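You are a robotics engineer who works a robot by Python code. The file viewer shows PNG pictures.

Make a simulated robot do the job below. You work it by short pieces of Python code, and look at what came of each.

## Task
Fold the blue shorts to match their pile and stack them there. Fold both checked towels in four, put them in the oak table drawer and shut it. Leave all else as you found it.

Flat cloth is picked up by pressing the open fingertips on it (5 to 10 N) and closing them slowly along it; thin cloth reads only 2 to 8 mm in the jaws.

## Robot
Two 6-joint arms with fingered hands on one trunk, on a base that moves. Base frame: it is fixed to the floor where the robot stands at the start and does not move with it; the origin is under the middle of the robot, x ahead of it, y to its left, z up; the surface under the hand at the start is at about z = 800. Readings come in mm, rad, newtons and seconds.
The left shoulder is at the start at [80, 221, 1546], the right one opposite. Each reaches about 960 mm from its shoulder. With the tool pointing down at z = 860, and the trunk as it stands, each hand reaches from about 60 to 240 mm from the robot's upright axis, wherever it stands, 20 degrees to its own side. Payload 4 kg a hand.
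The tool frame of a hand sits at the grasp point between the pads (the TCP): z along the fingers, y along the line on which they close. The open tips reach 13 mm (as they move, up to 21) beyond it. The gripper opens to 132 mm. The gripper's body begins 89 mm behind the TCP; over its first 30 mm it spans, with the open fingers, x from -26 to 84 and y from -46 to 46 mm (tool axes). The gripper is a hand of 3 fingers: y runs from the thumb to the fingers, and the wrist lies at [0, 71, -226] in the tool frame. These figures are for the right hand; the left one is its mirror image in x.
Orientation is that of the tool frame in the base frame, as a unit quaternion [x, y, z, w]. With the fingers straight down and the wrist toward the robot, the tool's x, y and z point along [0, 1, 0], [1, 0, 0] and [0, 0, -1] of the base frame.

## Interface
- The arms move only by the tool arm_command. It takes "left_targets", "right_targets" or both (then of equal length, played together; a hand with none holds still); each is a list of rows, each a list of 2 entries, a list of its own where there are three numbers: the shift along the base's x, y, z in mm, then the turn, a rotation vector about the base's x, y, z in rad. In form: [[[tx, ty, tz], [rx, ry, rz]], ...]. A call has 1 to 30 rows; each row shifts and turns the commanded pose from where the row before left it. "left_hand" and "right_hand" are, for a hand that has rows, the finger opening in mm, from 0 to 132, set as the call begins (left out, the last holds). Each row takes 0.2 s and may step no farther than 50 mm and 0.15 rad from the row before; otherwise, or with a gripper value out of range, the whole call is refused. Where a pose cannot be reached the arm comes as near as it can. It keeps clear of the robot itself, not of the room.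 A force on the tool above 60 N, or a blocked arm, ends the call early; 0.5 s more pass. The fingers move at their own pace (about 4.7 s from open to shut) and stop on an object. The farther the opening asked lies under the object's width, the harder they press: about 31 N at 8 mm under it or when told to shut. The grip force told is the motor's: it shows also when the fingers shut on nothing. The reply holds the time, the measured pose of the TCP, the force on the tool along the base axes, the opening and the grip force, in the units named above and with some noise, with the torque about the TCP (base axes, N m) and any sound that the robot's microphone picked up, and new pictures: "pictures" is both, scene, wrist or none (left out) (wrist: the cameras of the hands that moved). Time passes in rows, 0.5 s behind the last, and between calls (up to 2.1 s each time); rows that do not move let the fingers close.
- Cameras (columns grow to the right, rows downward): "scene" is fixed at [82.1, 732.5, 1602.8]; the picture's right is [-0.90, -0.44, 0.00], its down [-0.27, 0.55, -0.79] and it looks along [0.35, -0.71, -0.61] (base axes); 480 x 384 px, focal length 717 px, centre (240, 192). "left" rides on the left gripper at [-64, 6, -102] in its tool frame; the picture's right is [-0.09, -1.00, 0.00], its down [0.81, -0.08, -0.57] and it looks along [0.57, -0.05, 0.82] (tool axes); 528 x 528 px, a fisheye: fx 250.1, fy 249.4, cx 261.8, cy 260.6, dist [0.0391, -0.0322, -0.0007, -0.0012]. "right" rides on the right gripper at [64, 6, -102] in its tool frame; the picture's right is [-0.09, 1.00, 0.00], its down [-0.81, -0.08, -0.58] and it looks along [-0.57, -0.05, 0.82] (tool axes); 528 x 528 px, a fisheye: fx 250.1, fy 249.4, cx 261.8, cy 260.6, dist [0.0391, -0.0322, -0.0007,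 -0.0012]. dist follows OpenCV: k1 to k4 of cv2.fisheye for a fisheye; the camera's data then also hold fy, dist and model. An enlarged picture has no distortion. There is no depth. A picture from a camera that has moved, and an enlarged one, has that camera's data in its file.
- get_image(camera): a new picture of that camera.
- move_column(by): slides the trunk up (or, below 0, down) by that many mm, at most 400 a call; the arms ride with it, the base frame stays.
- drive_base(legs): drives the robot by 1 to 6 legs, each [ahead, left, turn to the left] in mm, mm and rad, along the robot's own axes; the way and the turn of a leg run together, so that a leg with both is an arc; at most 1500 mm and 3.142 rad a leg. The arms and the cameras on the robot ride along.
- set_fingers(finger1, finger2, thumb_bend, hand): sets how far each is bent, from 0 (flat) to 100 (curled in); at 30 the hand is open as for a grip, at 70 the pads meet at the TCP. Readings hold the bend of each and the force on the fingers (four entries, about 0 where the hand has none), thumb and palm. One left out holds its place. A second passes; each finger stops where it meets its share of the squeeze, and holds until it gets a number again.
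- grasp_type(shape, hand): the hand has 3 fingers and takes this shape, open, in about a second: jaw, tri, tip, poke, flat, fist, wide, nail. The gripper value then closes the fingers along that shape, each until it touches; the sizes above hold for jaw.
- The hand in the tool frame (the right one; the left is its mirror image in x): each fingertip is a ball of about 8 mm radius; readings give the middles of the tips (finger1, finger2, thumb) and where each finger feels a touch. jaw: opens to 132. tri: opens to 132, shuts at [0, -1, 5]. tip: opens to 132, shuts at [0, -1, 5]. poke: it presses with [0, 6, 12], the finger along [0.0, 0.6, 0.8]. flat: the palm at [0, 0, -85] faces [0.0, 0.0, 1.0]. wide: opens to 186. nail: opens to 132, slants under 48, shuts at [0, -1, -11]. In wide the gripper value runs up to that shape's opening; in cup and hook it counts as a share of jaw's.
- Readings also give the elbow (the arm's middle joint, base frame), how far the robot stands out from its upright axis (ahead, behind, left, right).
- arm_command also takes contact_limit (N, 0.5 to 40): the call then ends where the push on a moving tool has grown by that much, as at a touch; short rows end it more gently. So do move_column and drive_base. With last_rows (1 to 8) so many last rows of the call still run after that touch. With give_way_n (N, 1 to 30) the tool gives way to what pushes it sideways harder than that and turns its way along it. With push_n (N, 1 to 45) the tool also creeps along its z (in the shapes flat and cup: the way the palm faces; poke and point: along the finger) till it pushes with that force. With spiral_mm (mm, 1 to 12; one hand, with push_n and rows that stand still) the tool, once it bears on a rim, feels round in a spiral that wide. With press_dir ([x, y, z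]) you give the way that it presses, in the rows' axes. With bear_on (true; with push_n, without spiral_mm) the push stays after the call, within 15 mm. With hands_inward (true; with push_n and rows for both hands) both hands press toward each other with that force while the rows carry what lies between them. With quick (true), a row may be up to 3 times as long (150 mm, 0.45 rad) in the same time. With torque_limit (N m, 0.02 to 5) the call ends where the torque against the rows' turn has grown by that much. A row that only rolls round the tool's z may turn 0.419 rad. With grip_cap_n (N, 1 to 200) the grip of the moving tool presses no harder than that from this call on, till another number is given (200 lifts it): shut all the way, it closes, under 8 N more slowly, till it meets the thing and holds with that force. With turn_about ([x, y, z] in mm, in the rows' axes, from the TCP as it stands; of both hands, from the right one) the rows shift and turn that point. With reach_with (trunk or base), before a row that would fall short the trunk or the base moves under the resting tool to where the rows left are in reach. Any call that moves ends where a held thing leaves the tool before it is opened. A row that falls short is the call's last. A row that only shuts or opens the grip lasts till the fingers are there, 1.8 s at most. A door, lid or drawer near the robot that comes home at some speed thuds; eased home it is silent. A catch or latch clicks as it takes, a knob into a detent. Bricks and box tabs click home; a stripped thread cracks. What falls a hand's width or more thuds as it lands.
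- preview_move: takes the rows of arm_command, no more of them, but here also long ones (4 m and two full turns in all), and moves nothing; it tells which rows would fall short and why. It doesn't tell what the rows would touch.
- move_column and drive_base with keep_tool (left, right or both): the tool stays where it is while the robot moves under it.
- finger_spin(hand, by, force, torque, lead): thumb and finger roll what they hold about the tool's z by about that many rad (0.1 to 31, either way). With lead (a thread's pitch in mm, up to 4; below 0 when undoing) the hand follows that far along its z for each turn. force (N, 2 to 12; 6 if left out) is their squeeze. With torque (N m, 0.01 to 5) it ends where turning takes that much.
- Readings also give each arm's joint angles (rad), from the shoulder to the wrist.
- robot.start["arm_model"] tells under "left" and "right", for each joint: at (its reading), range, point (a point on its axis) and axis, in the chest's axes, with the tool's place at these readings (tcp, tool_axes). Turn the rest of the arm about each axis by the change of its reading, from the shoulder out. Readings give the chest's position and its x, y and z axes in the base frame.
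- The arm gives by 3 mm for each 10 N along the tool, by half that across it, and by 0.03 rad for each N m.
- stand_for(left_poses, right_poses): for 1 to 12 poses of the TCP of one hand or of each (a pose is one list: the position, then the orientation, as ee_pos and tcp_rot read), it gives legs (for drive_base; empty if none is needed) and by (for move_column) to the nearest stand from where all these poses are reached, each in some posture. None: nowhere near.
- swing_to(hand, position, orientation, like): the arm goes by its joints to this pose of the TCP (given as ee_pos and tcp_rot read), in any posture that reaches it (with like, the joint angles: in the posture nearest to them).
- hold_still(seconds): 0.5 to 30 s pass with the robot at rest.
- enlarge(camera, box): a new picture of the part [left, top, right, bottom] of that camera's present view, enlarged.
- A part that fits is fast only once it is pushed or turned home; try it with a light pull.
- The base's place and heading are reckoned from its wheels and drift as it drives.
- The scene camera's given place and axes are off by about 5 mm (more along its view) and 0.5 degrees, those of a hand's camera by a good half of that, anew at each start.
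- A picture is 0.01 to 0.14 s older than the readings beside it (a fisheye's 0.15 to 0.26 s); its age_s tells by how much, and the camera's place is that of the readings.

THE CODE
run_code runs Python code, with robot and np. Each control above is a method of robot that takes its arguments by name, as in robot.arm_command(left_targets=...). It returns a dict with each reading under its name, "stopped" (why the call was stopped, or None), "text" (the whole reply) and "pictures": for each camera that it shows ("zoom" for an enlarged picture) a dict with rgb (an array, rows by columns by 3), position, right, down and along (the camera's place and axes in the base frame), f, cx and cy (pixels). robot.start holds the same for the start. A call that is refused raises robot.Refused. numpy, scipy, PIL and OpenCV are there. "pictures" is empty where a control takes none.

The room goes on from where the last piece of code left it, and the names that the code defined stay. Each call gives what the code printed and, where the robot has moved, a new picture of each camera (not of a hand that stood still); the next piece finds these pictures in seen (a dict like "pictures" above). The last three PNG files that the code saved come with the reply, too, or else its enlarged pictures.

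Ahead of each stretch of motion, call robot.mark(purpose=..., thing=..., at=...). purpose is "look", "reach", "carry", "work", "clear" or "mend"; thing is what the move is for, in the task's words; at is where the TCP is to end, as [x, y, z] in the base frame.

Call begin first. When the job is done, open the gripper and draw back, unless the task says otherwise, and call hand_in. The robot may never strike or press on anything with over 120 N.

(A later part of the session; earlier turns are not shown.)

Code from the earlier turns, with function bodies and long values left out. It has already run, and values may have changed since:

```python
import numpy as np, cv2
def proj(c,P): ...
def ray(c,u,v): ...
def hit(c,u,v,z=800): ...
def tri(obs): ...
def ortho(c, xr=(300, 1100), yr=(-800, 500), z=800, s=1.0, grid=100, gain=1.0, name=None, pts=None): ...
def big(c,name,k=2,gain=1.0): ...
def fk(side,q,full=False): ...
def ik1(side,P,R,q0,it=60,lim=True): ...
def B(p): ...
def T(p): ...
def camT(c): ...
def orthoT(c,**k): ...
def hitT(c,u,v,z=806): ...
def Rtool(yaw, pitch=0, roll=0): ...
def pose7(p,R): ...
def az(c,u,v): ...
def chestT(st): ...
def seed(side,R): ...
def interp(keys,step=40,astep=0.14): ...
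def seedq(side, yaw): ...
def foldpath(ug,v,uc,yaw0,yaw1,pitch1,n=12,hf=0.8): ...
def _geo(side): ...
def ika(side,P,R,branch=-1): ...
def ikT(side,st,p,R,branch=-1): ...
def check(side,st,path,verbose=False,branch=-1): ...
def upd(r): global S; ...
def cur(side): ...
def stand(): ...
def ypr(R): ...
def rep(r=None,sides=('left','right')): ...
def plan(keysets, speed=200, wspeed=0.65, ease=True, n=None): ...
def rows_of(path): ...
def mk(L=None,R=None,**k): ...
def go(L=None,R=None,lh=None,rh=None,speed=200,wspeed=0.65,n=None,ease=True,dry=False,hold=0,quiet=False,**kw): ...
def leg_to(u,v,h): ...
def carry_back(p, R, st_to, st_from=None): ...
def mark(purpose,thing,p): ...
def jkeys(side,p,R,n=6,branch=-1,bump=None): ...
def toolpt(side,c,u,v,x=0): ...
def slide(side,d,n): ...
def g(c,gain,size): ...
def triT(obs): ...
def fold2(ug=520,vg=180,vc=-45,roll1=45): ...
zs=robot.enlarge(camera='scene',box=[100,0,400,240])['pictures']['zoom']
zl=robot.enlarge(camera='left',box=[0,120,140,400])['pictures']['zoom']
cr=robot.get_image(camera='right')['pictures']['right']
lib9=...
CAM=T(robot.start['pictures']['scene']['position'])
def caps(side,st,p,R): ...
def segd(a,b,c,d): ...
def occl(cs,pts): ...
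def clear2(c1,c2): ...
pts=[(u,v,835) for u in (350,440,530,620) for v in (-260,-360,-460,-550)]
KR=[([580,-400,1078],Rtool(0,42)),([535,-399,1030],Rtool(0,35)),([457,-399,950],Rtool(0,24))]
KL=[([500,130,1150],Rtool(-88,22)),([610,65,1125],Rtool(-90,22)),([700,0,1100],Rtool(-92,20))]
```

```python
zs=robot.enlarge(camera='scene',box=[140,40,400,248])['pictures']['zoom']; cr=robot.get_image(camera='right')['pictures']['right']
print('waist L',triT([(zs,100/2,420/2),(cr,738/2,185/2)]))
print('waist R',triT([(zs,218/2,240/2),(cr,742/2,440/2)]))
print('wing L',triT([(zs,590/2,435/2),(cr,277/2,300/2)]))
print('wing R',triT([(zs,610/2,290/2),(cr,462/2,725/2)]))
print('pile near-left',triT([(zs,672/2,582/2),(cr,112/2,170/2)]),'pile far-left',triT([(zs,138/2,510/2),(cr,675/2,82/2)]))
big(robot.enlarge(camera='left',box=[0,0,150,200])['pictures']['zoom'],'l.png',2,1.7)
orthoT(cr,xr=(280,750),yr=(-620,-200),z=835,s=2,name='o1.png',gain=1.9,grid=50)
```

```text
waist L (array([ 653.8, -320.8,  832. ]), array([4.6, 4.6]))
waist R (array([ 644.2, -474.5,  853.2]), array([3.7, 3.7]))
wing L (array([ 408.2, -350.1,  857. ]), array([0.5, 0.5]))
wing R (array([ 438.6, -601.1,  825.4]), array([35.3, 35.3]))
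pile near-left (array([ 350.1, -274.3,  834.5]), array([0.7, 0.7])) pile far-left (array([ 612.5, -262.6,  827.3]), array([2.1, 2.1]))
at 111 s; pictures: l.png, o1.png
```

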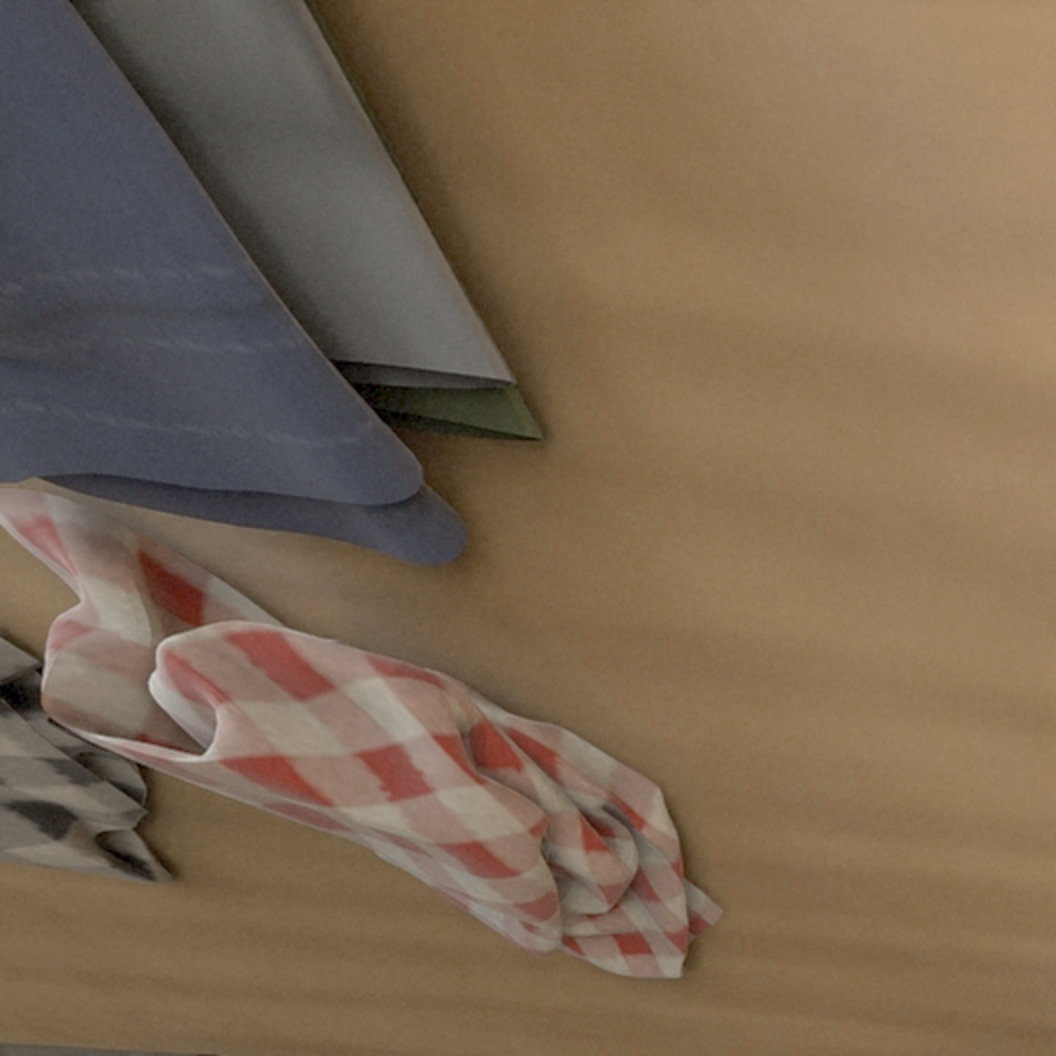

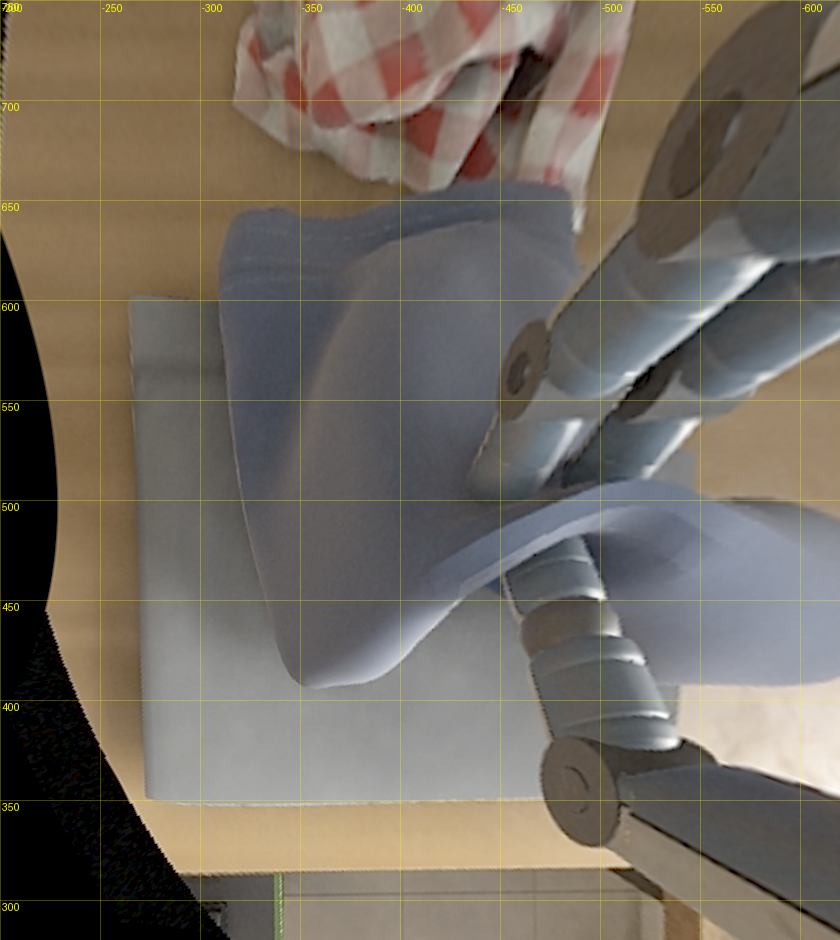

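```python
p,R=cur('right'); o=T(cr['position'])
for uv in [(462,725),(420,700),(535,640),(277,300)]:
    d=T(ray(cr,uv[0]/2,uv[1]/2))
    print(uv,[(np.round(o+d*t),round(np.linalg.norm(o+d*t-p))) for t in (180,205,230,255)])
d=T(ray(zs,610/2,290/2)); print([np.round(CAM+d*(zz-CAM[2])/d[2]) for zz in (920,900,880,860)])
d=T(ray(zs,636/2,258/2)); print([np.round(CAM+d*(zz-CAM[2])/d[2]) for zz in (920,900,880,860)])
```

```text
(462, 725) [(array([ 426., -485.,  945.]), 90), (array([ 427., -506.,  931.]), 112), (array([ 428., -527.,  917.]), 134), (array([ 428., -547.,  903.]), 157)]
(420, 700) [(array([ 416., -477.,  934.]), 89), (array([ 415., -497.,  918.]), 110), (array([ 414., -517.,  903.]), 133), (array([ 414., -536.,  888.]), 156)]
(535, 640) [(array([ 461., -470.,  932.]), 73), (array([ 467., -489.,  917.]), 96), (array([ 472., -508.,  901.]), 119), (array([ 478., -527.,  886.]), 144)]
(277, 300) [(array([ 409., -349.,  866.]), 109), (array([ 408., -351.,  841.]), 129), (array([ 406., -353.,  816.]), 151), (array([ 404., -355.,  791.]), 173)]
[array([ 409., -385.,  920.]), array([ 415., -417.,  900.]), array([ 421., -449.,  880.]), array([ 427., -481.,  860.])]
[array([ 403., -418.,  920.]), array([ 409., -451.,  900.]), array([ 415., -484.,  880.]), array([ 421., -517.,  860.])]
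at 111 s; pictures: none, as the robot has not moved
```

```python
KR=[([452,-345,955],Rtool(16,25)),([425,-338,928],Rtool(14,21)),([402,-366,890],Rtool(8,17)),([386,-392,864],Rtool(3,14))]
P=go(R=KR,dry=True,speed=90)
r=go(R=KR,speed=90)
zs=robot.enlarge(camera='scene',box=[140,40,400,248])['pictures']['zoom']; big(zs,'z1.png',2,1.5)
cr=robot.get_image(camera='right')['pictures']['right']; big(cr,'r.png',2,2.0)
orthoT(zs,xr=(280,750),yr=(-620,-200),z=838,s=2,name='o1.png',gain=1.5,grid=50)
```

```text
plan right 12 rows D 506..569 margin 0.10 (j5@0) jump 0.08 elz 1202 elu 65..91 elv -338..-332
every row is in reach
right fingertips at the last pose, as now bent (base frame): [[451.0, -309.0, 863.0], [457.0, -332.0, 864.0], [436.0, -324.0, 861.0]]
plan right 12 rows D 506..569 margin 0.10 (j5@0) jump 0.08 elz 1202 elu 65..91 elv -338..-332
  | right joints allow a turn about the tool's z of: [2.793, -2.618]
right [ 386.4 -391.   864.7] [ 3.3 14.2  0. ] F [0.2 1.3 1.3] gap 12.9 grip 30.8 ff [0.0, 0.1, 0.0, 0.0, 0.0, 0.1] q [ 0.17 -0.17  1.55 -0.11 -1.82 -0.22]
stand [  17.6 -115.     0.4 1579.6] t 113.9
at 114 s; pictures: scene, right, z1.png, r.png, o1.png
```

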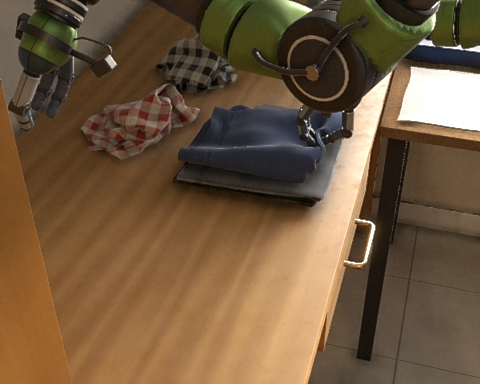

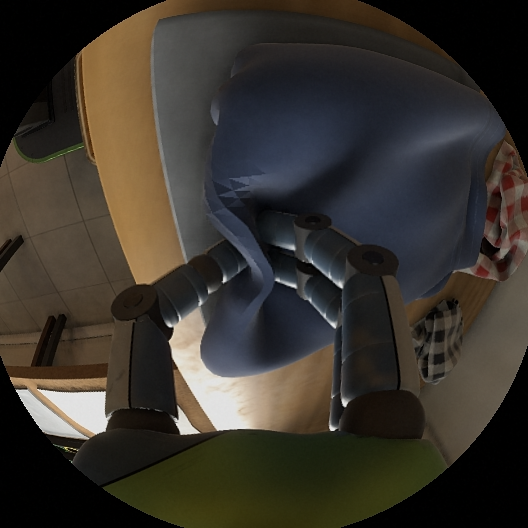

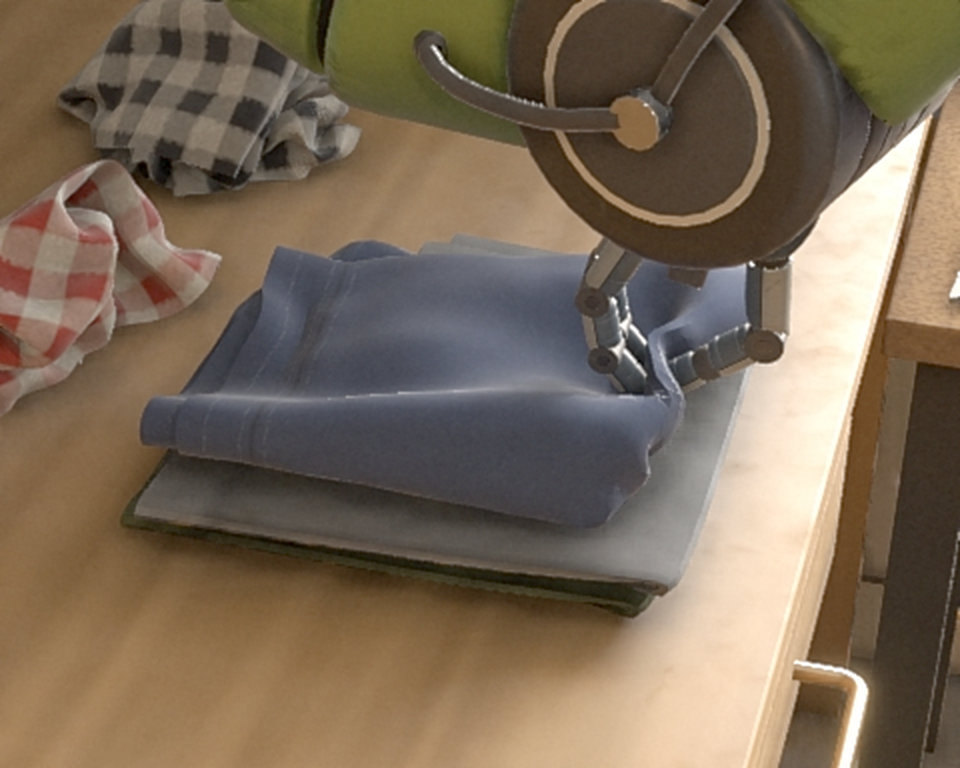

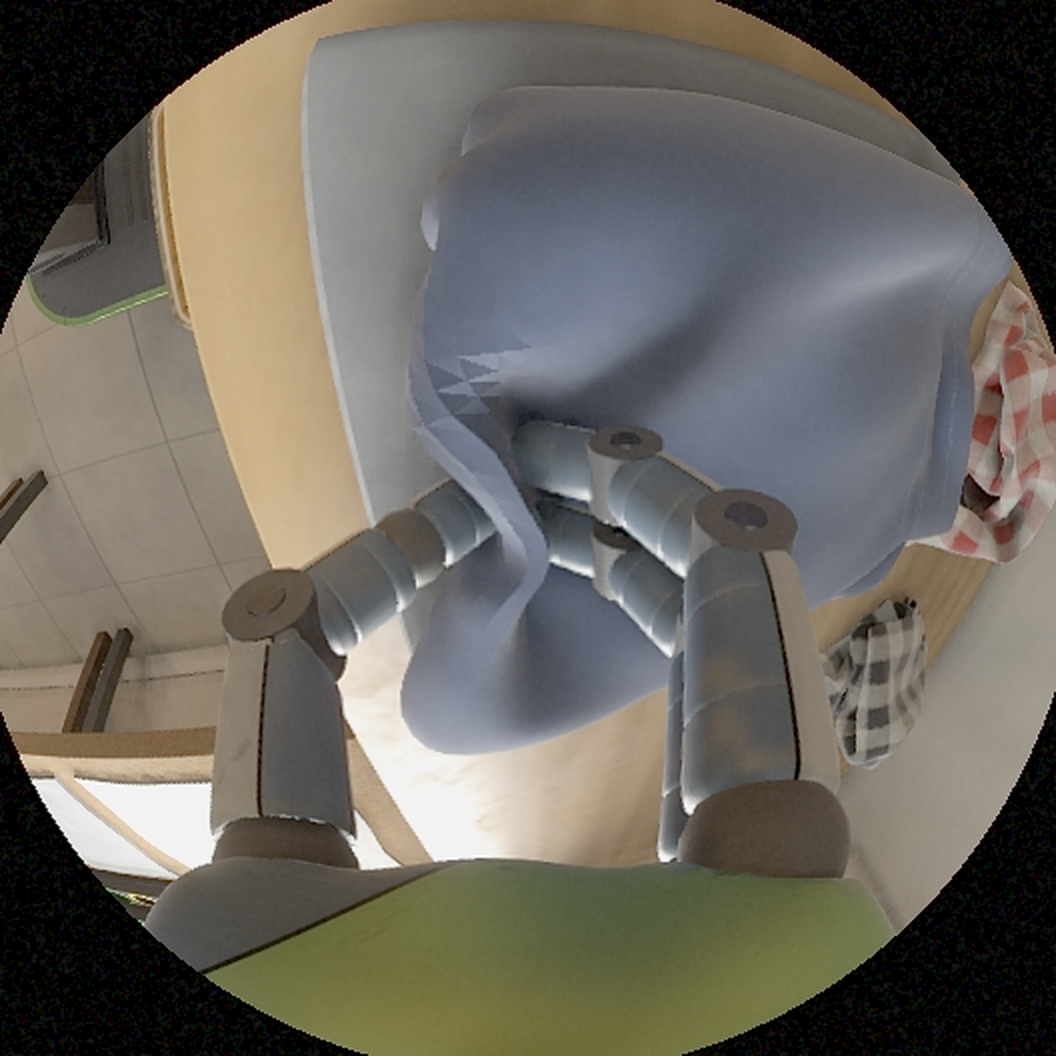

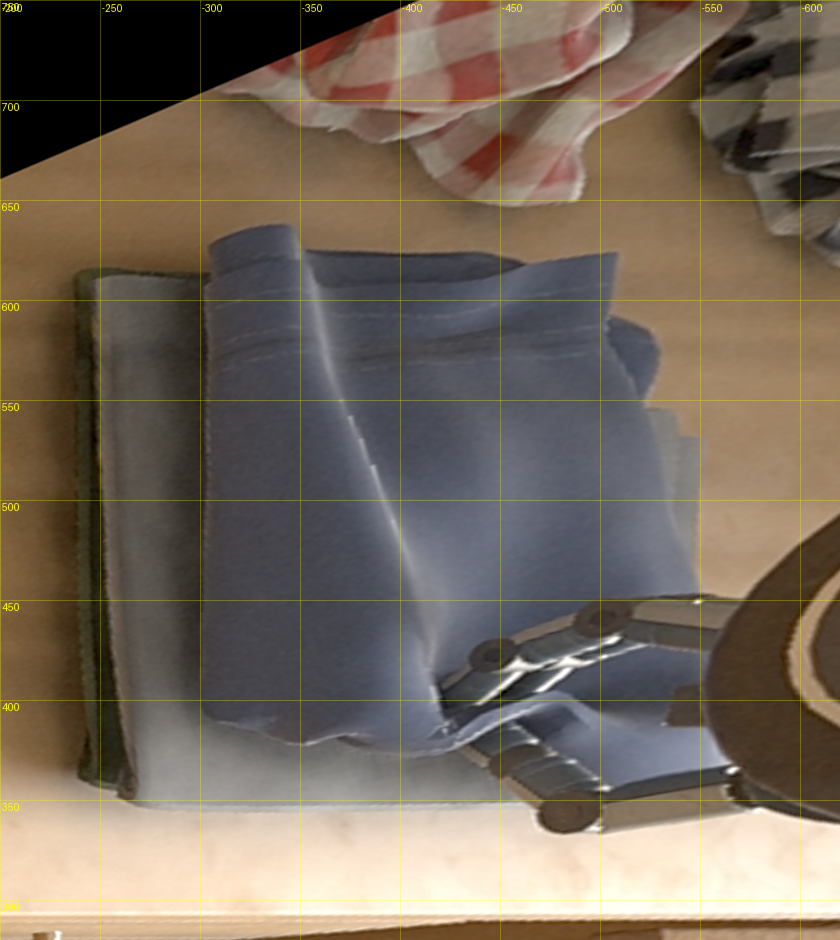

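```python
big(robot.enlarge(camera='scene',box=[260,125,350,197])['pictures']['zoom'],'z1.png',2,1.6)
big(robot.enlarge(camera='scene',box=[165,100,265,180])['pictures']['zoom'],'z2.png',2,1.6)
big(robot.enlarge(camera='right',box=[170,20,330,200])['pictures']['zoom'],'r.png',2,2.0)
```

```text
at 114 s; pictures: z1.png, z2.png, r.png
```

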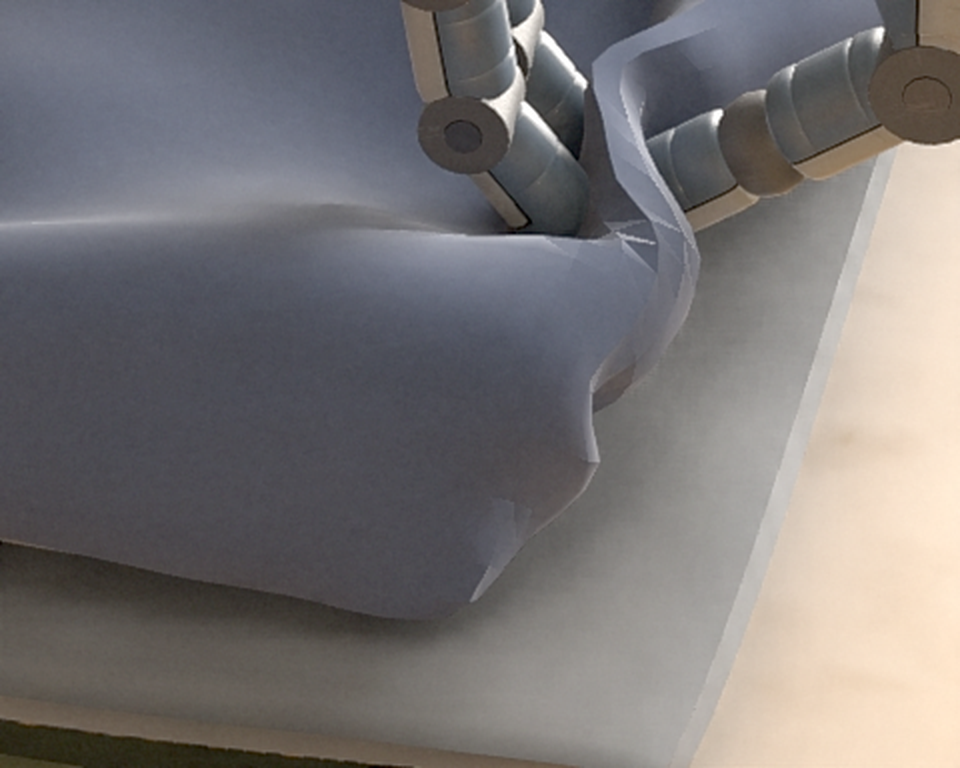

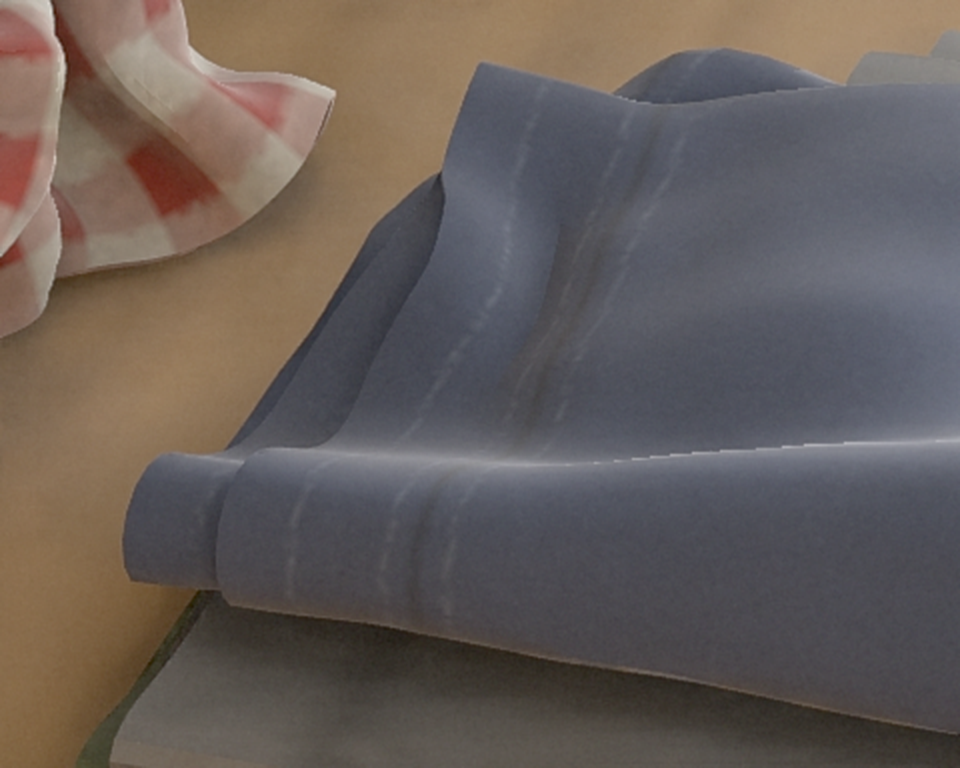

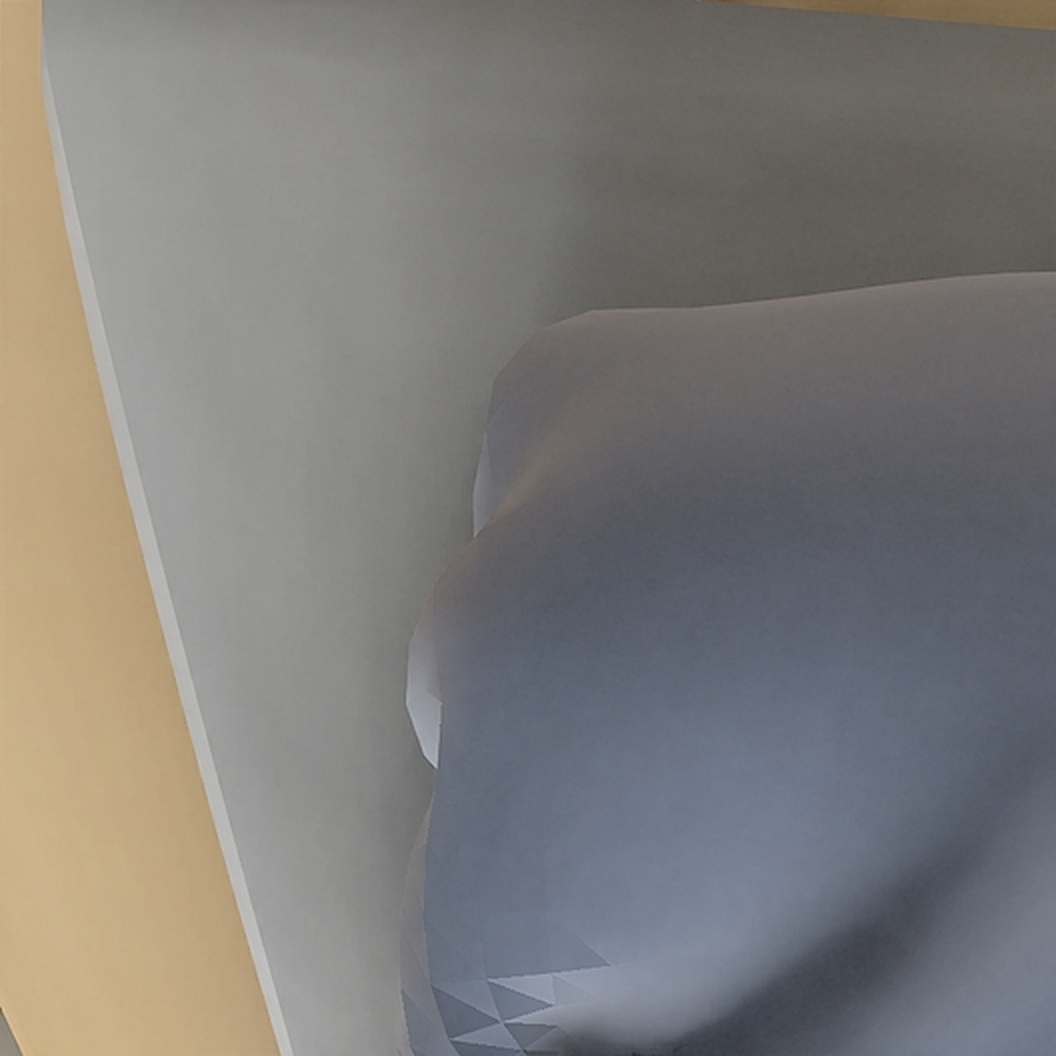

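```python
mark('mend','folded blue shorts, lay square on the pile',[402,-322,945])
KR=[([440,-390,945],Rtool(3,22)),([520,-375,1050],Rtool(2,35)),([575,-352,1095],Rtool(0,42)),([545,-355,1062],Rtool(0,38)),([500,-355,1018],Rtool(0,32)),([440,-345,968],Rtool(4,25)),([408,-322,948],Rtool(8,22))]
P=go(R=KR,dry=True,speed=140)
r=go(R=KR,speed=140)
zs=robot.enlarge(camera='scene',box=[140,40,400,248])['pictures']['zoom']; big(zs,'z1.png',2,1.5)
cr=robot.get_image(camera='right')['pictures']['right']; big(cr,'r.png',2,2.0)
orthoT(cr,xr=(280,750),yr=(-620,-200),z=835,s=2,name='o1.png',gain=1.9,grid=50)
```

```text
plan right 21 rows D 464..568 margin 0.02 (j5@10) jump 0.07 elz 1202 elu 46..149 elv -340..-332
every row is in reach
right fingertips at the last pose, as now bent (base frame): [[460.0, -237.0, 947.0], [468.0, -260.0, 949.0], [447.0, -254.0, 943.0]]
plan right 21 rows D 464..568 margin 0.02 (j5@10) jump 0.07 elz 1202 elu 46..149 elv -340..-332
  | right joints allow a turn about the tool's z of: [2.967, -2.793]
right [ 407.5 -322.7  947.5] [ 8.6 21.7  0. ] F [-1.  -1.3  0.1] gap 12.9 grip 31.4 ff [0.0, 0.0, 0.1, 0.1, 0.1, 0.1] q [-0.08 -0.24  1.86 -0.07 -1.93 -0.05]
stand [  17.6 -115.     0.3 1579.6] t 118.7
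at 119 s; pictures: scene, right, z1.png, r.png, o1.png
```

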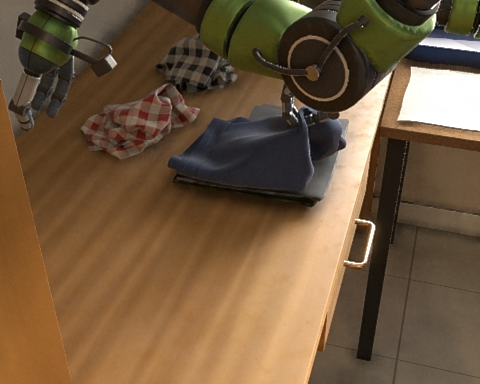

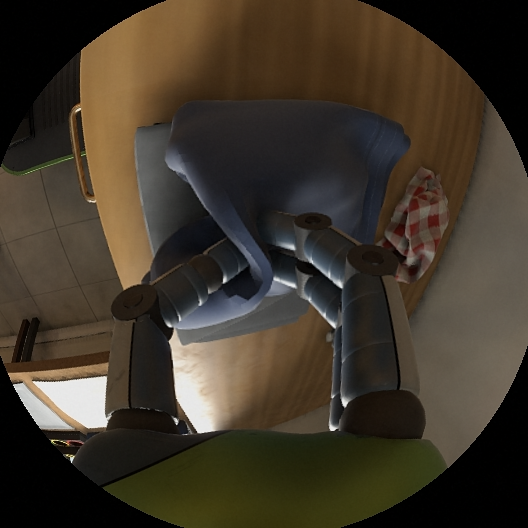

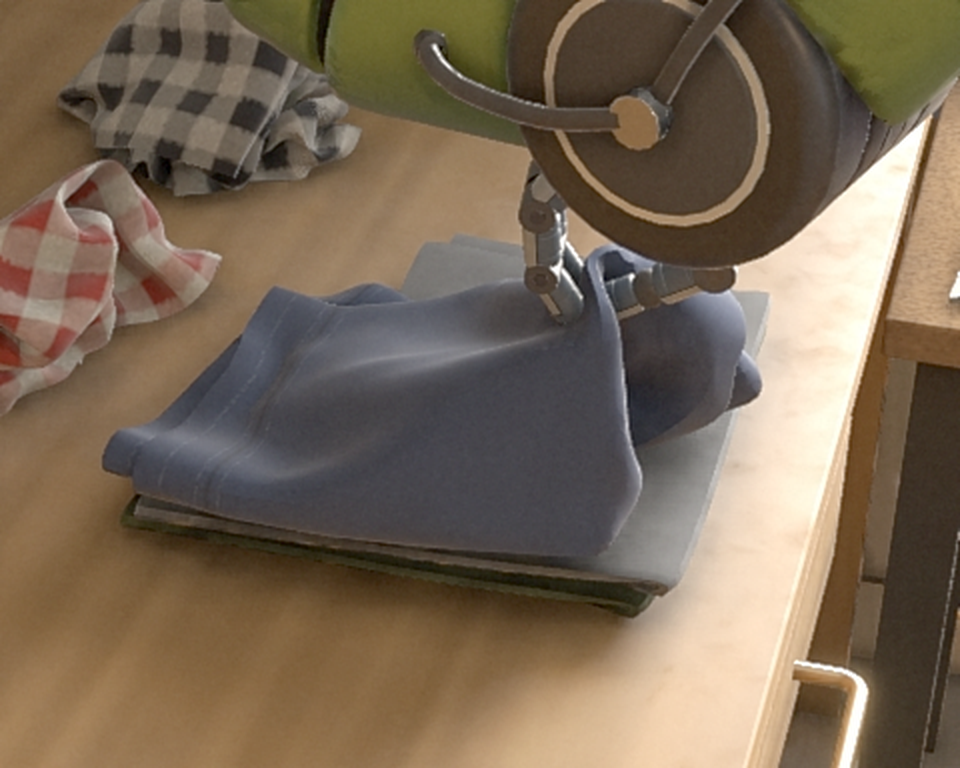

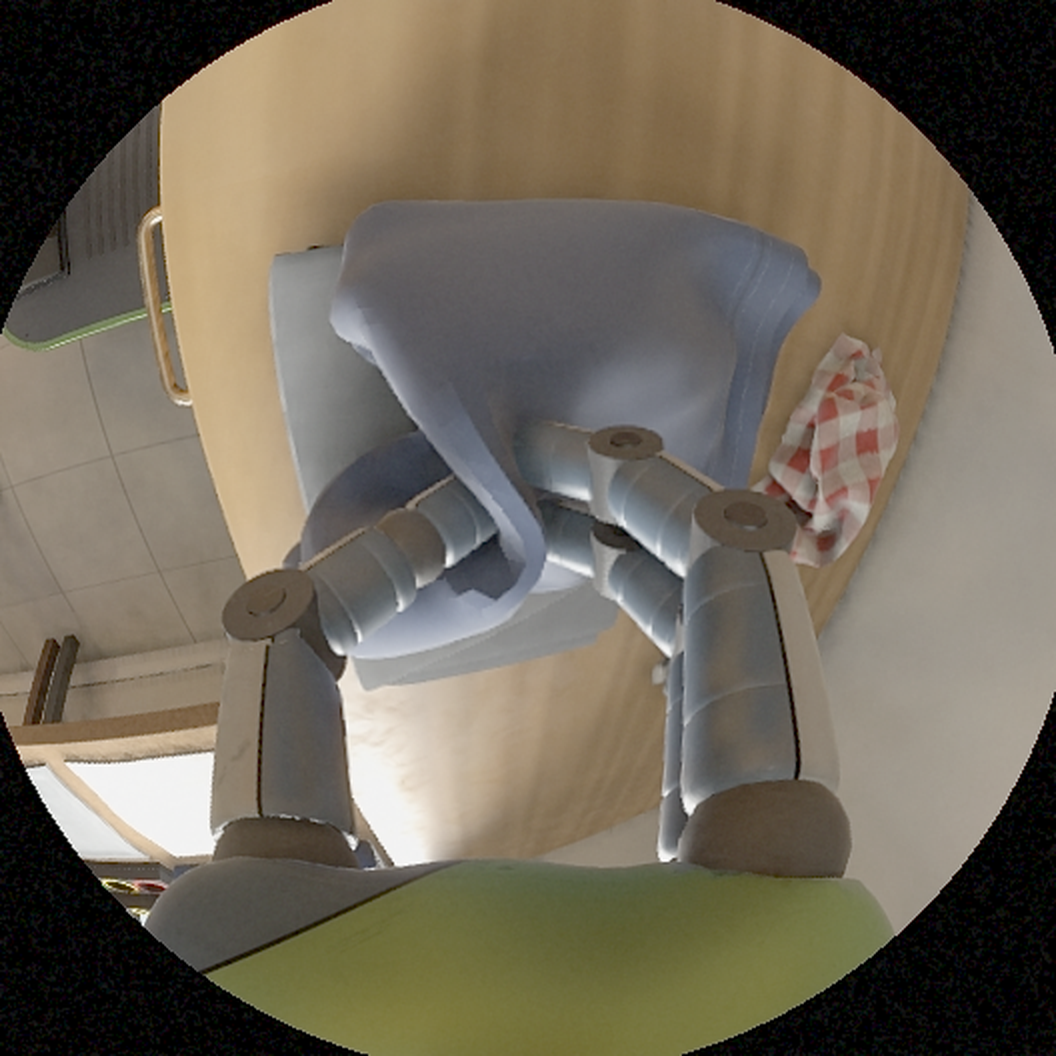

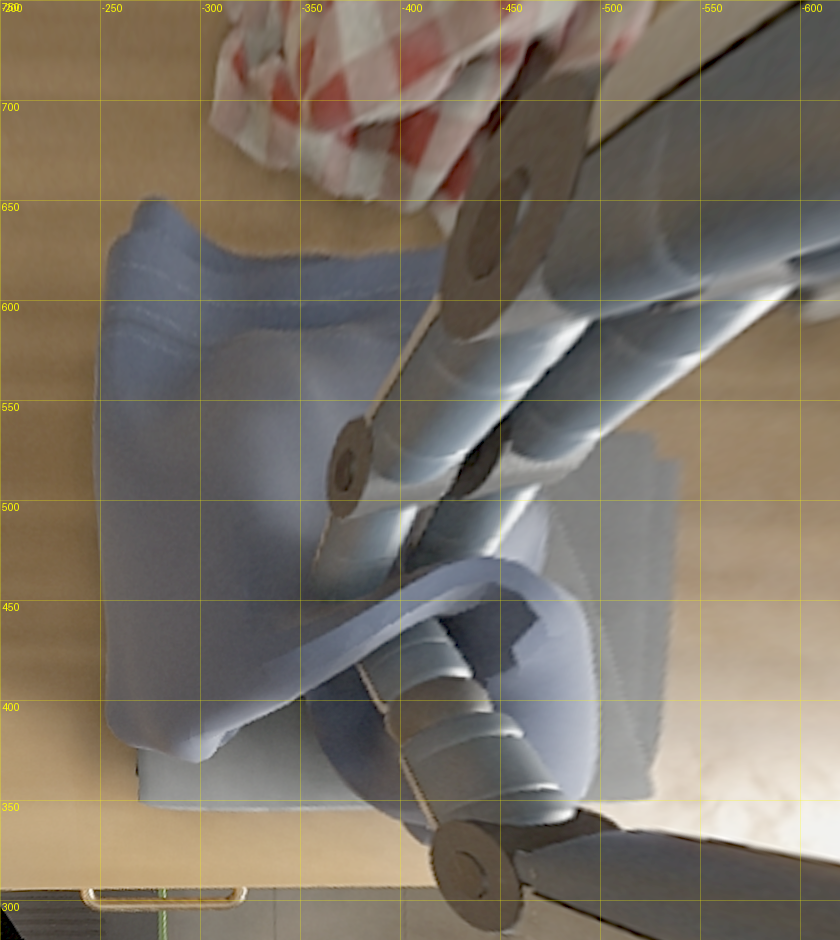

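```python
zs=robot.enlarge(camera='scene',box=[260,100,380,200])['pictures']['zoom']; big(zs,'z1.png',2,1.7)
zr=robot.enlarge(camera='right',box=[120,90,330,360])['pictures']['zoom']; big(zr,'r.png',2,2.2)
zl=robot.enlarge(camera='left',box=[20,0,130,70])['pictures']['zoom']; big(zl,'l.png',2,1.8)
```

```text
at 119 s; pictures: z1.png, r.png, l.png
```

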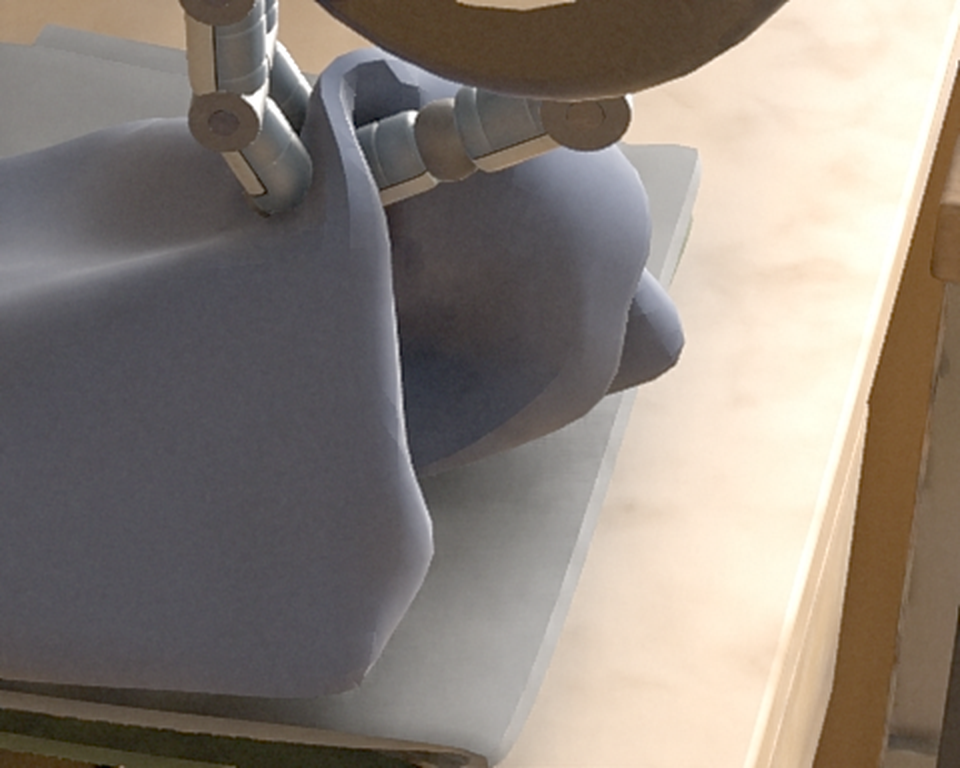

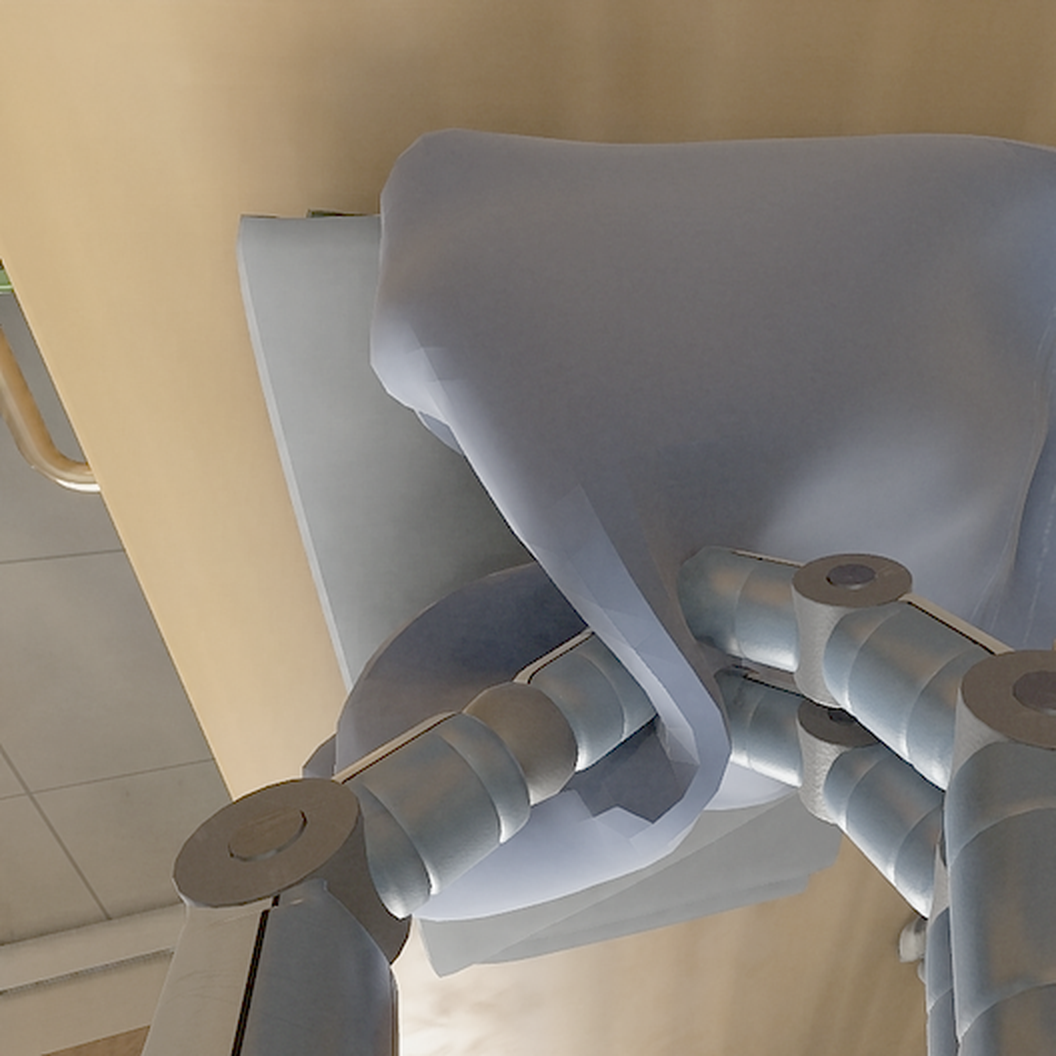

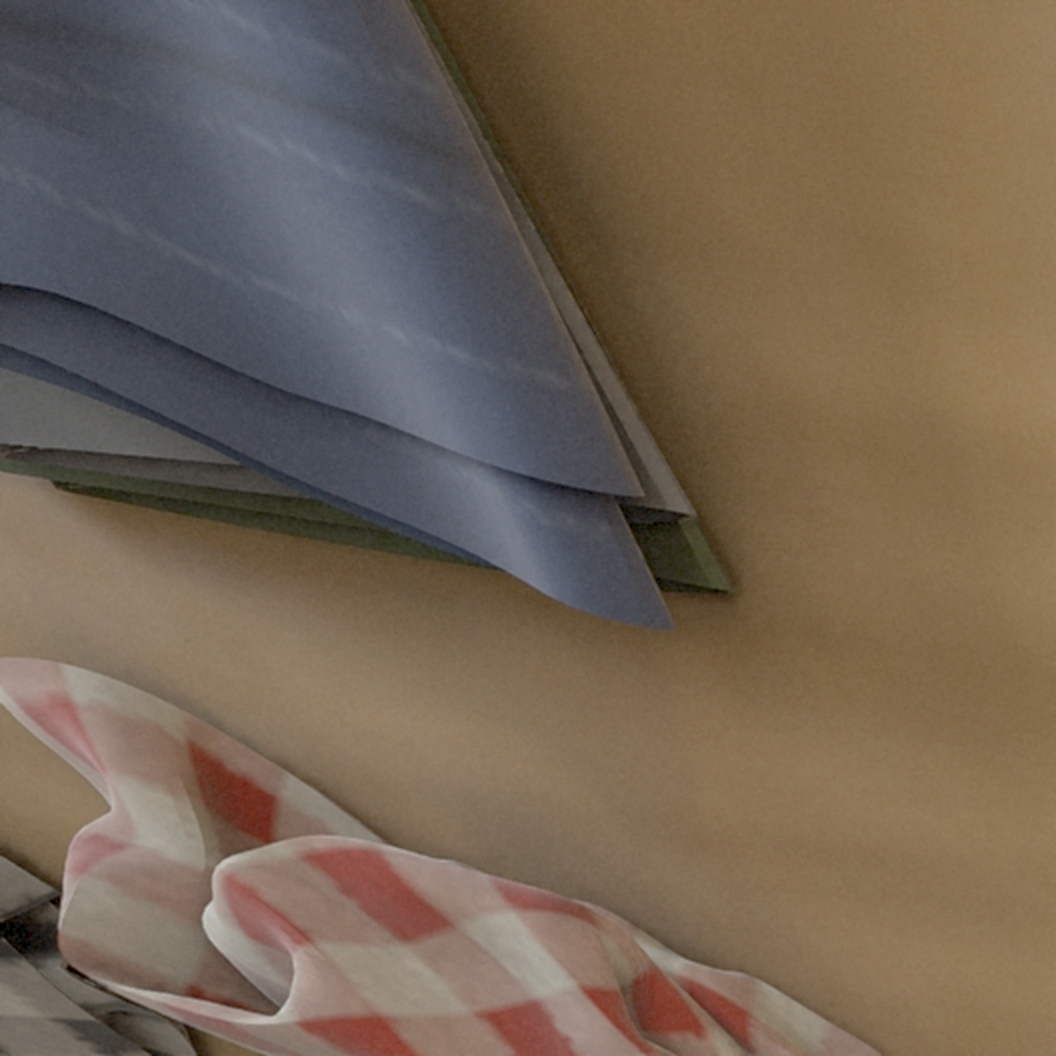

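```python
def A(k): return [(np.array(p,float),R) for p,R in k]
bk=[cur('right'),([480,-300,1085],Rtool(4,40)),([420,-150,1085],Rtool(0,44)),([365,-70,1052],Rtool(0,42)),([445,-70,978],Rtool(0,36)),([525,-70,897],Rtool(0,28)),([585,-70,838],Rtool(0,20))]
print(check('right',stand(),A(bk),True))
for st in [(17.6,-115,0,1579),(17.6,-115,0,1500)]:
    print(st,check('left',st,A([([600,40,817],Rtool(-155))])),check('right',st,A([([600,-185,817],Rtool(155))])))
for st in [(17.6,-265,0,1579),(17.6,-265,0,1500),(17.6,-220,0,1500),(17.6,-115,0,1500)]:
    print(st,'L',check('left',st,A([([590,-292,1090],Rtool(-155,10)),([480,-292,960],Rtool(-155,20)),([375,-292,858],Rtool(-155,30))])))
    print(st,'R',check('right',st,A([([590,-518,1090],Rtool(150,10)),([480,-518,960],Rtool(150,20)),([375,-518,858],Rtool(150,30))])))
```

```text
[ 408. -323.  948.] [-0.08 -0.24  1.85 -0.07 -1.93 -0.05] D 493 e 0.2 el [  47. -341. 1206.] wr [ 389. -313. 1183.]
[ 480. -300. 1085.] [-0.14 -0.2   2.17 -0.05 -1.98  0.07] D 404 e 0.2 el [  63. -342. 1205.] wr [ 389. -295. 1303.]
[ 420. -150. 1085.] [-0.7  -0.22  2.17 -0.05 -1.89  0.69] D 402 e 0.8 el [  62. -367. 1206.] wr [ 314. -151. 1296.]
[ 365.  -70. 1052.] [-1.   -0.16  2.03 -0.03 -1.85  0.99] D 444 e 1.3 el [  85. -356. 1204.] wr [ 267.  -71. 1266.]
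[445. -70. 978.] [-0.77 -0.    1.68  0.05 -1.72  0.78] D 536 e 1.2 el [ 124. -311. 1205.] wr [ 370.  -71. 1202.]
[525. -70. 897.] [-0.6   0.27  1.11  0.12 -1.56  0.59] D 649 e 1.1 el [ 211. -258. 1229.] wr [ 482.  -71. 1129.]
[585. -70. 838.] [-0.5   0.72  0.22  0.18 -1.25  0.43] D 744 e 23.0 el [ 338. -203. 1322.] wr [ 560.  -79. 1090.]
D 402..744 margin 0.03 (j5@1) jump 0.89 elz 1203 elu 47..338 elv -366..-202
(17.6, -115, 0, 1579) D 699..699 margin 1.03 (j6@0) jump 0.00 elz 1242 elu 262..262 elv 69..69 D 716..716 margin 1.35 (j6@0) jump 0.00 elz 1272 elu 299..299 elv -253..-253
(17.6, -115, 0, 1500) D 641..641 margin 0.75 (j6@0) jump 0.00 elz 1142 elu 214..214 elv 79..79 D 659..659 margin 0.96 (j6@0) jump 0.00 elz 1154 elu 235..235 elv -279..-279
(17.6, -265, 0, 1579) L D 553..632 margin 0.63 (j5@0) jump 0.63 elz 1202 elu 98..212 elv -127..-49
(17.6, -265, 0, 1579) R D 481..567 margin 0.43 (j6@0) jump 1.42 elz 1207 elu -60..159 elv -492..-486
(17.6, -265, 0, 1500) L D 509..563 margin 0.47 (j5@0) jump 0.59 elz 1124 elu 84..230 elv -140..-16
(17.6, -265, 0, 1500) R D 428..490 margin 0.35 (j6@0) jump 1.04 elz 1134 elu -98..189 elv -494..-486
(17.6, -220, 0, 1500) L D 535..587 margin 0.46 (j5@0) jump 0.55 elz 1123 elu 100..240 elv -118..-10
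(17.6, -220, 0, 1500) R D 430..492 margin 0.26 (j6@0) jump 0.70 elz 1134 elu -81..190 elv -451..-378
(17.6, -115, 0, 1500) L D 604..650 margin 0.46 (j5@0) jump 0.50 elz 1141 elu 126..262 elv -76..-8
(17.6, -115, 0, 1500) R D 452..511 margin -0.14 (j6@1) jump 5.13 elz 1127 elu 12..204 elv -376..-229
at 119 s; pictures: none, as the robot has not moved
```

```python
KR=[([450,-315,1020],Rtool(6,32)),([480,-290,1092],Rtool(4,42)),([415,-150,1088],Rtool(0,45)),([345,-72,1048],Rtool(0,43)),([430,-70,995],Rtool(0,38)),([535,-70,950],Rtool(0,30))]
KL=[([670,60,1095],Rtool(-105,16)),([640,120,1090],Rtool(-120,12)),([610,150,1080],Rtool(-135,8)),([595,155,1070],Rtool(-145,5)),([590,150,1060],Rtool(-150,2)),([590,140,1050],Rtool(-152,0))]
P=go(L=KL,R=KR,dry=True,speed=170)
print(min(clear2(caps('left',stand(),*a),caps('right',stand(),*b)) for a,b in zip(P['left'],P['right'])))
mark('mend','folded blue shorts, open the curled sides',[585,-70,838])
r=go(L=KL,R=KR,speed=170)
big(robot.get_image(camera='scene')['pictures']['scene'],'s.png',2,1.4)
big(robot.get_image(camera='left')['pictures']['left'],'l.png',2,1.6);big(robot.get_image(camera='right')['pictures']['right'],'r.png',2,2.0)
```

```text
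plan left 21 rows D 512..614 margin 0.33 (j5@0) jump 0.15 elz 1212 elu 182..296 elv 38..107
plan right 21 rows D 392..615 margin 0.02 (j5@5) jump 0.15 elz 1202 elu 47..202 elv -373..-264
every row is in reach
left fingertips at the last pose, as now bent (base frame): [[535.0, 232.0, 1045.0], [549.0, 213.0, 1045.0], [576.0, 249.0, 1046.0]]
right fingertips at the last pose, as now bent (base frame): [[545.0, 33.0, 952.0], [550.0, 9.0, 952.0], [531.0, 18.0, 944.0]]
80.95187307168067
plan left 21 rows D 512..614 margin 0.33 (j5@0) jump 0.15 elz 1212 elu 182..296 elv 38..107
plan right 21 rows D 392..615 margin 0.02 (j5@5) jump 0.15 elz 1202 elu 47..202 elv -373..-264
  | left joints allow a turn about the tool's z of: [0.175, -1.396]
  | right joints allow a turn about the tool's z of: [2.094, -3.665]
left [ 590.1  141.3 1049.5] [-152.1    0.1   -0.1] F [ 0.5 -0.2 -1.7] gap 27.5 grip 0.1 ff [0.0, 0.0, 0.0, 0.0, 0.0, 0.1] q [ 0.    0.14  1.72 -0.32 -1.24 -2.66]
right [535.2 -69.1 950.1] [ 0.3 30.3 -0.2] F [-0.9 -0.6  0.3] gap 12.9 grip 31.0 ff [0.0, 0.0, 0.0, 0.0, 0.2, 0.0] q [-0.61  0.24  1.32  0.09 -1.7   0.61]
stand [  17.6 -115.     0.3 1579.6] t 124.4
at 125 s; pictures: scene, right, left, s.png, l.png, r.png
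```

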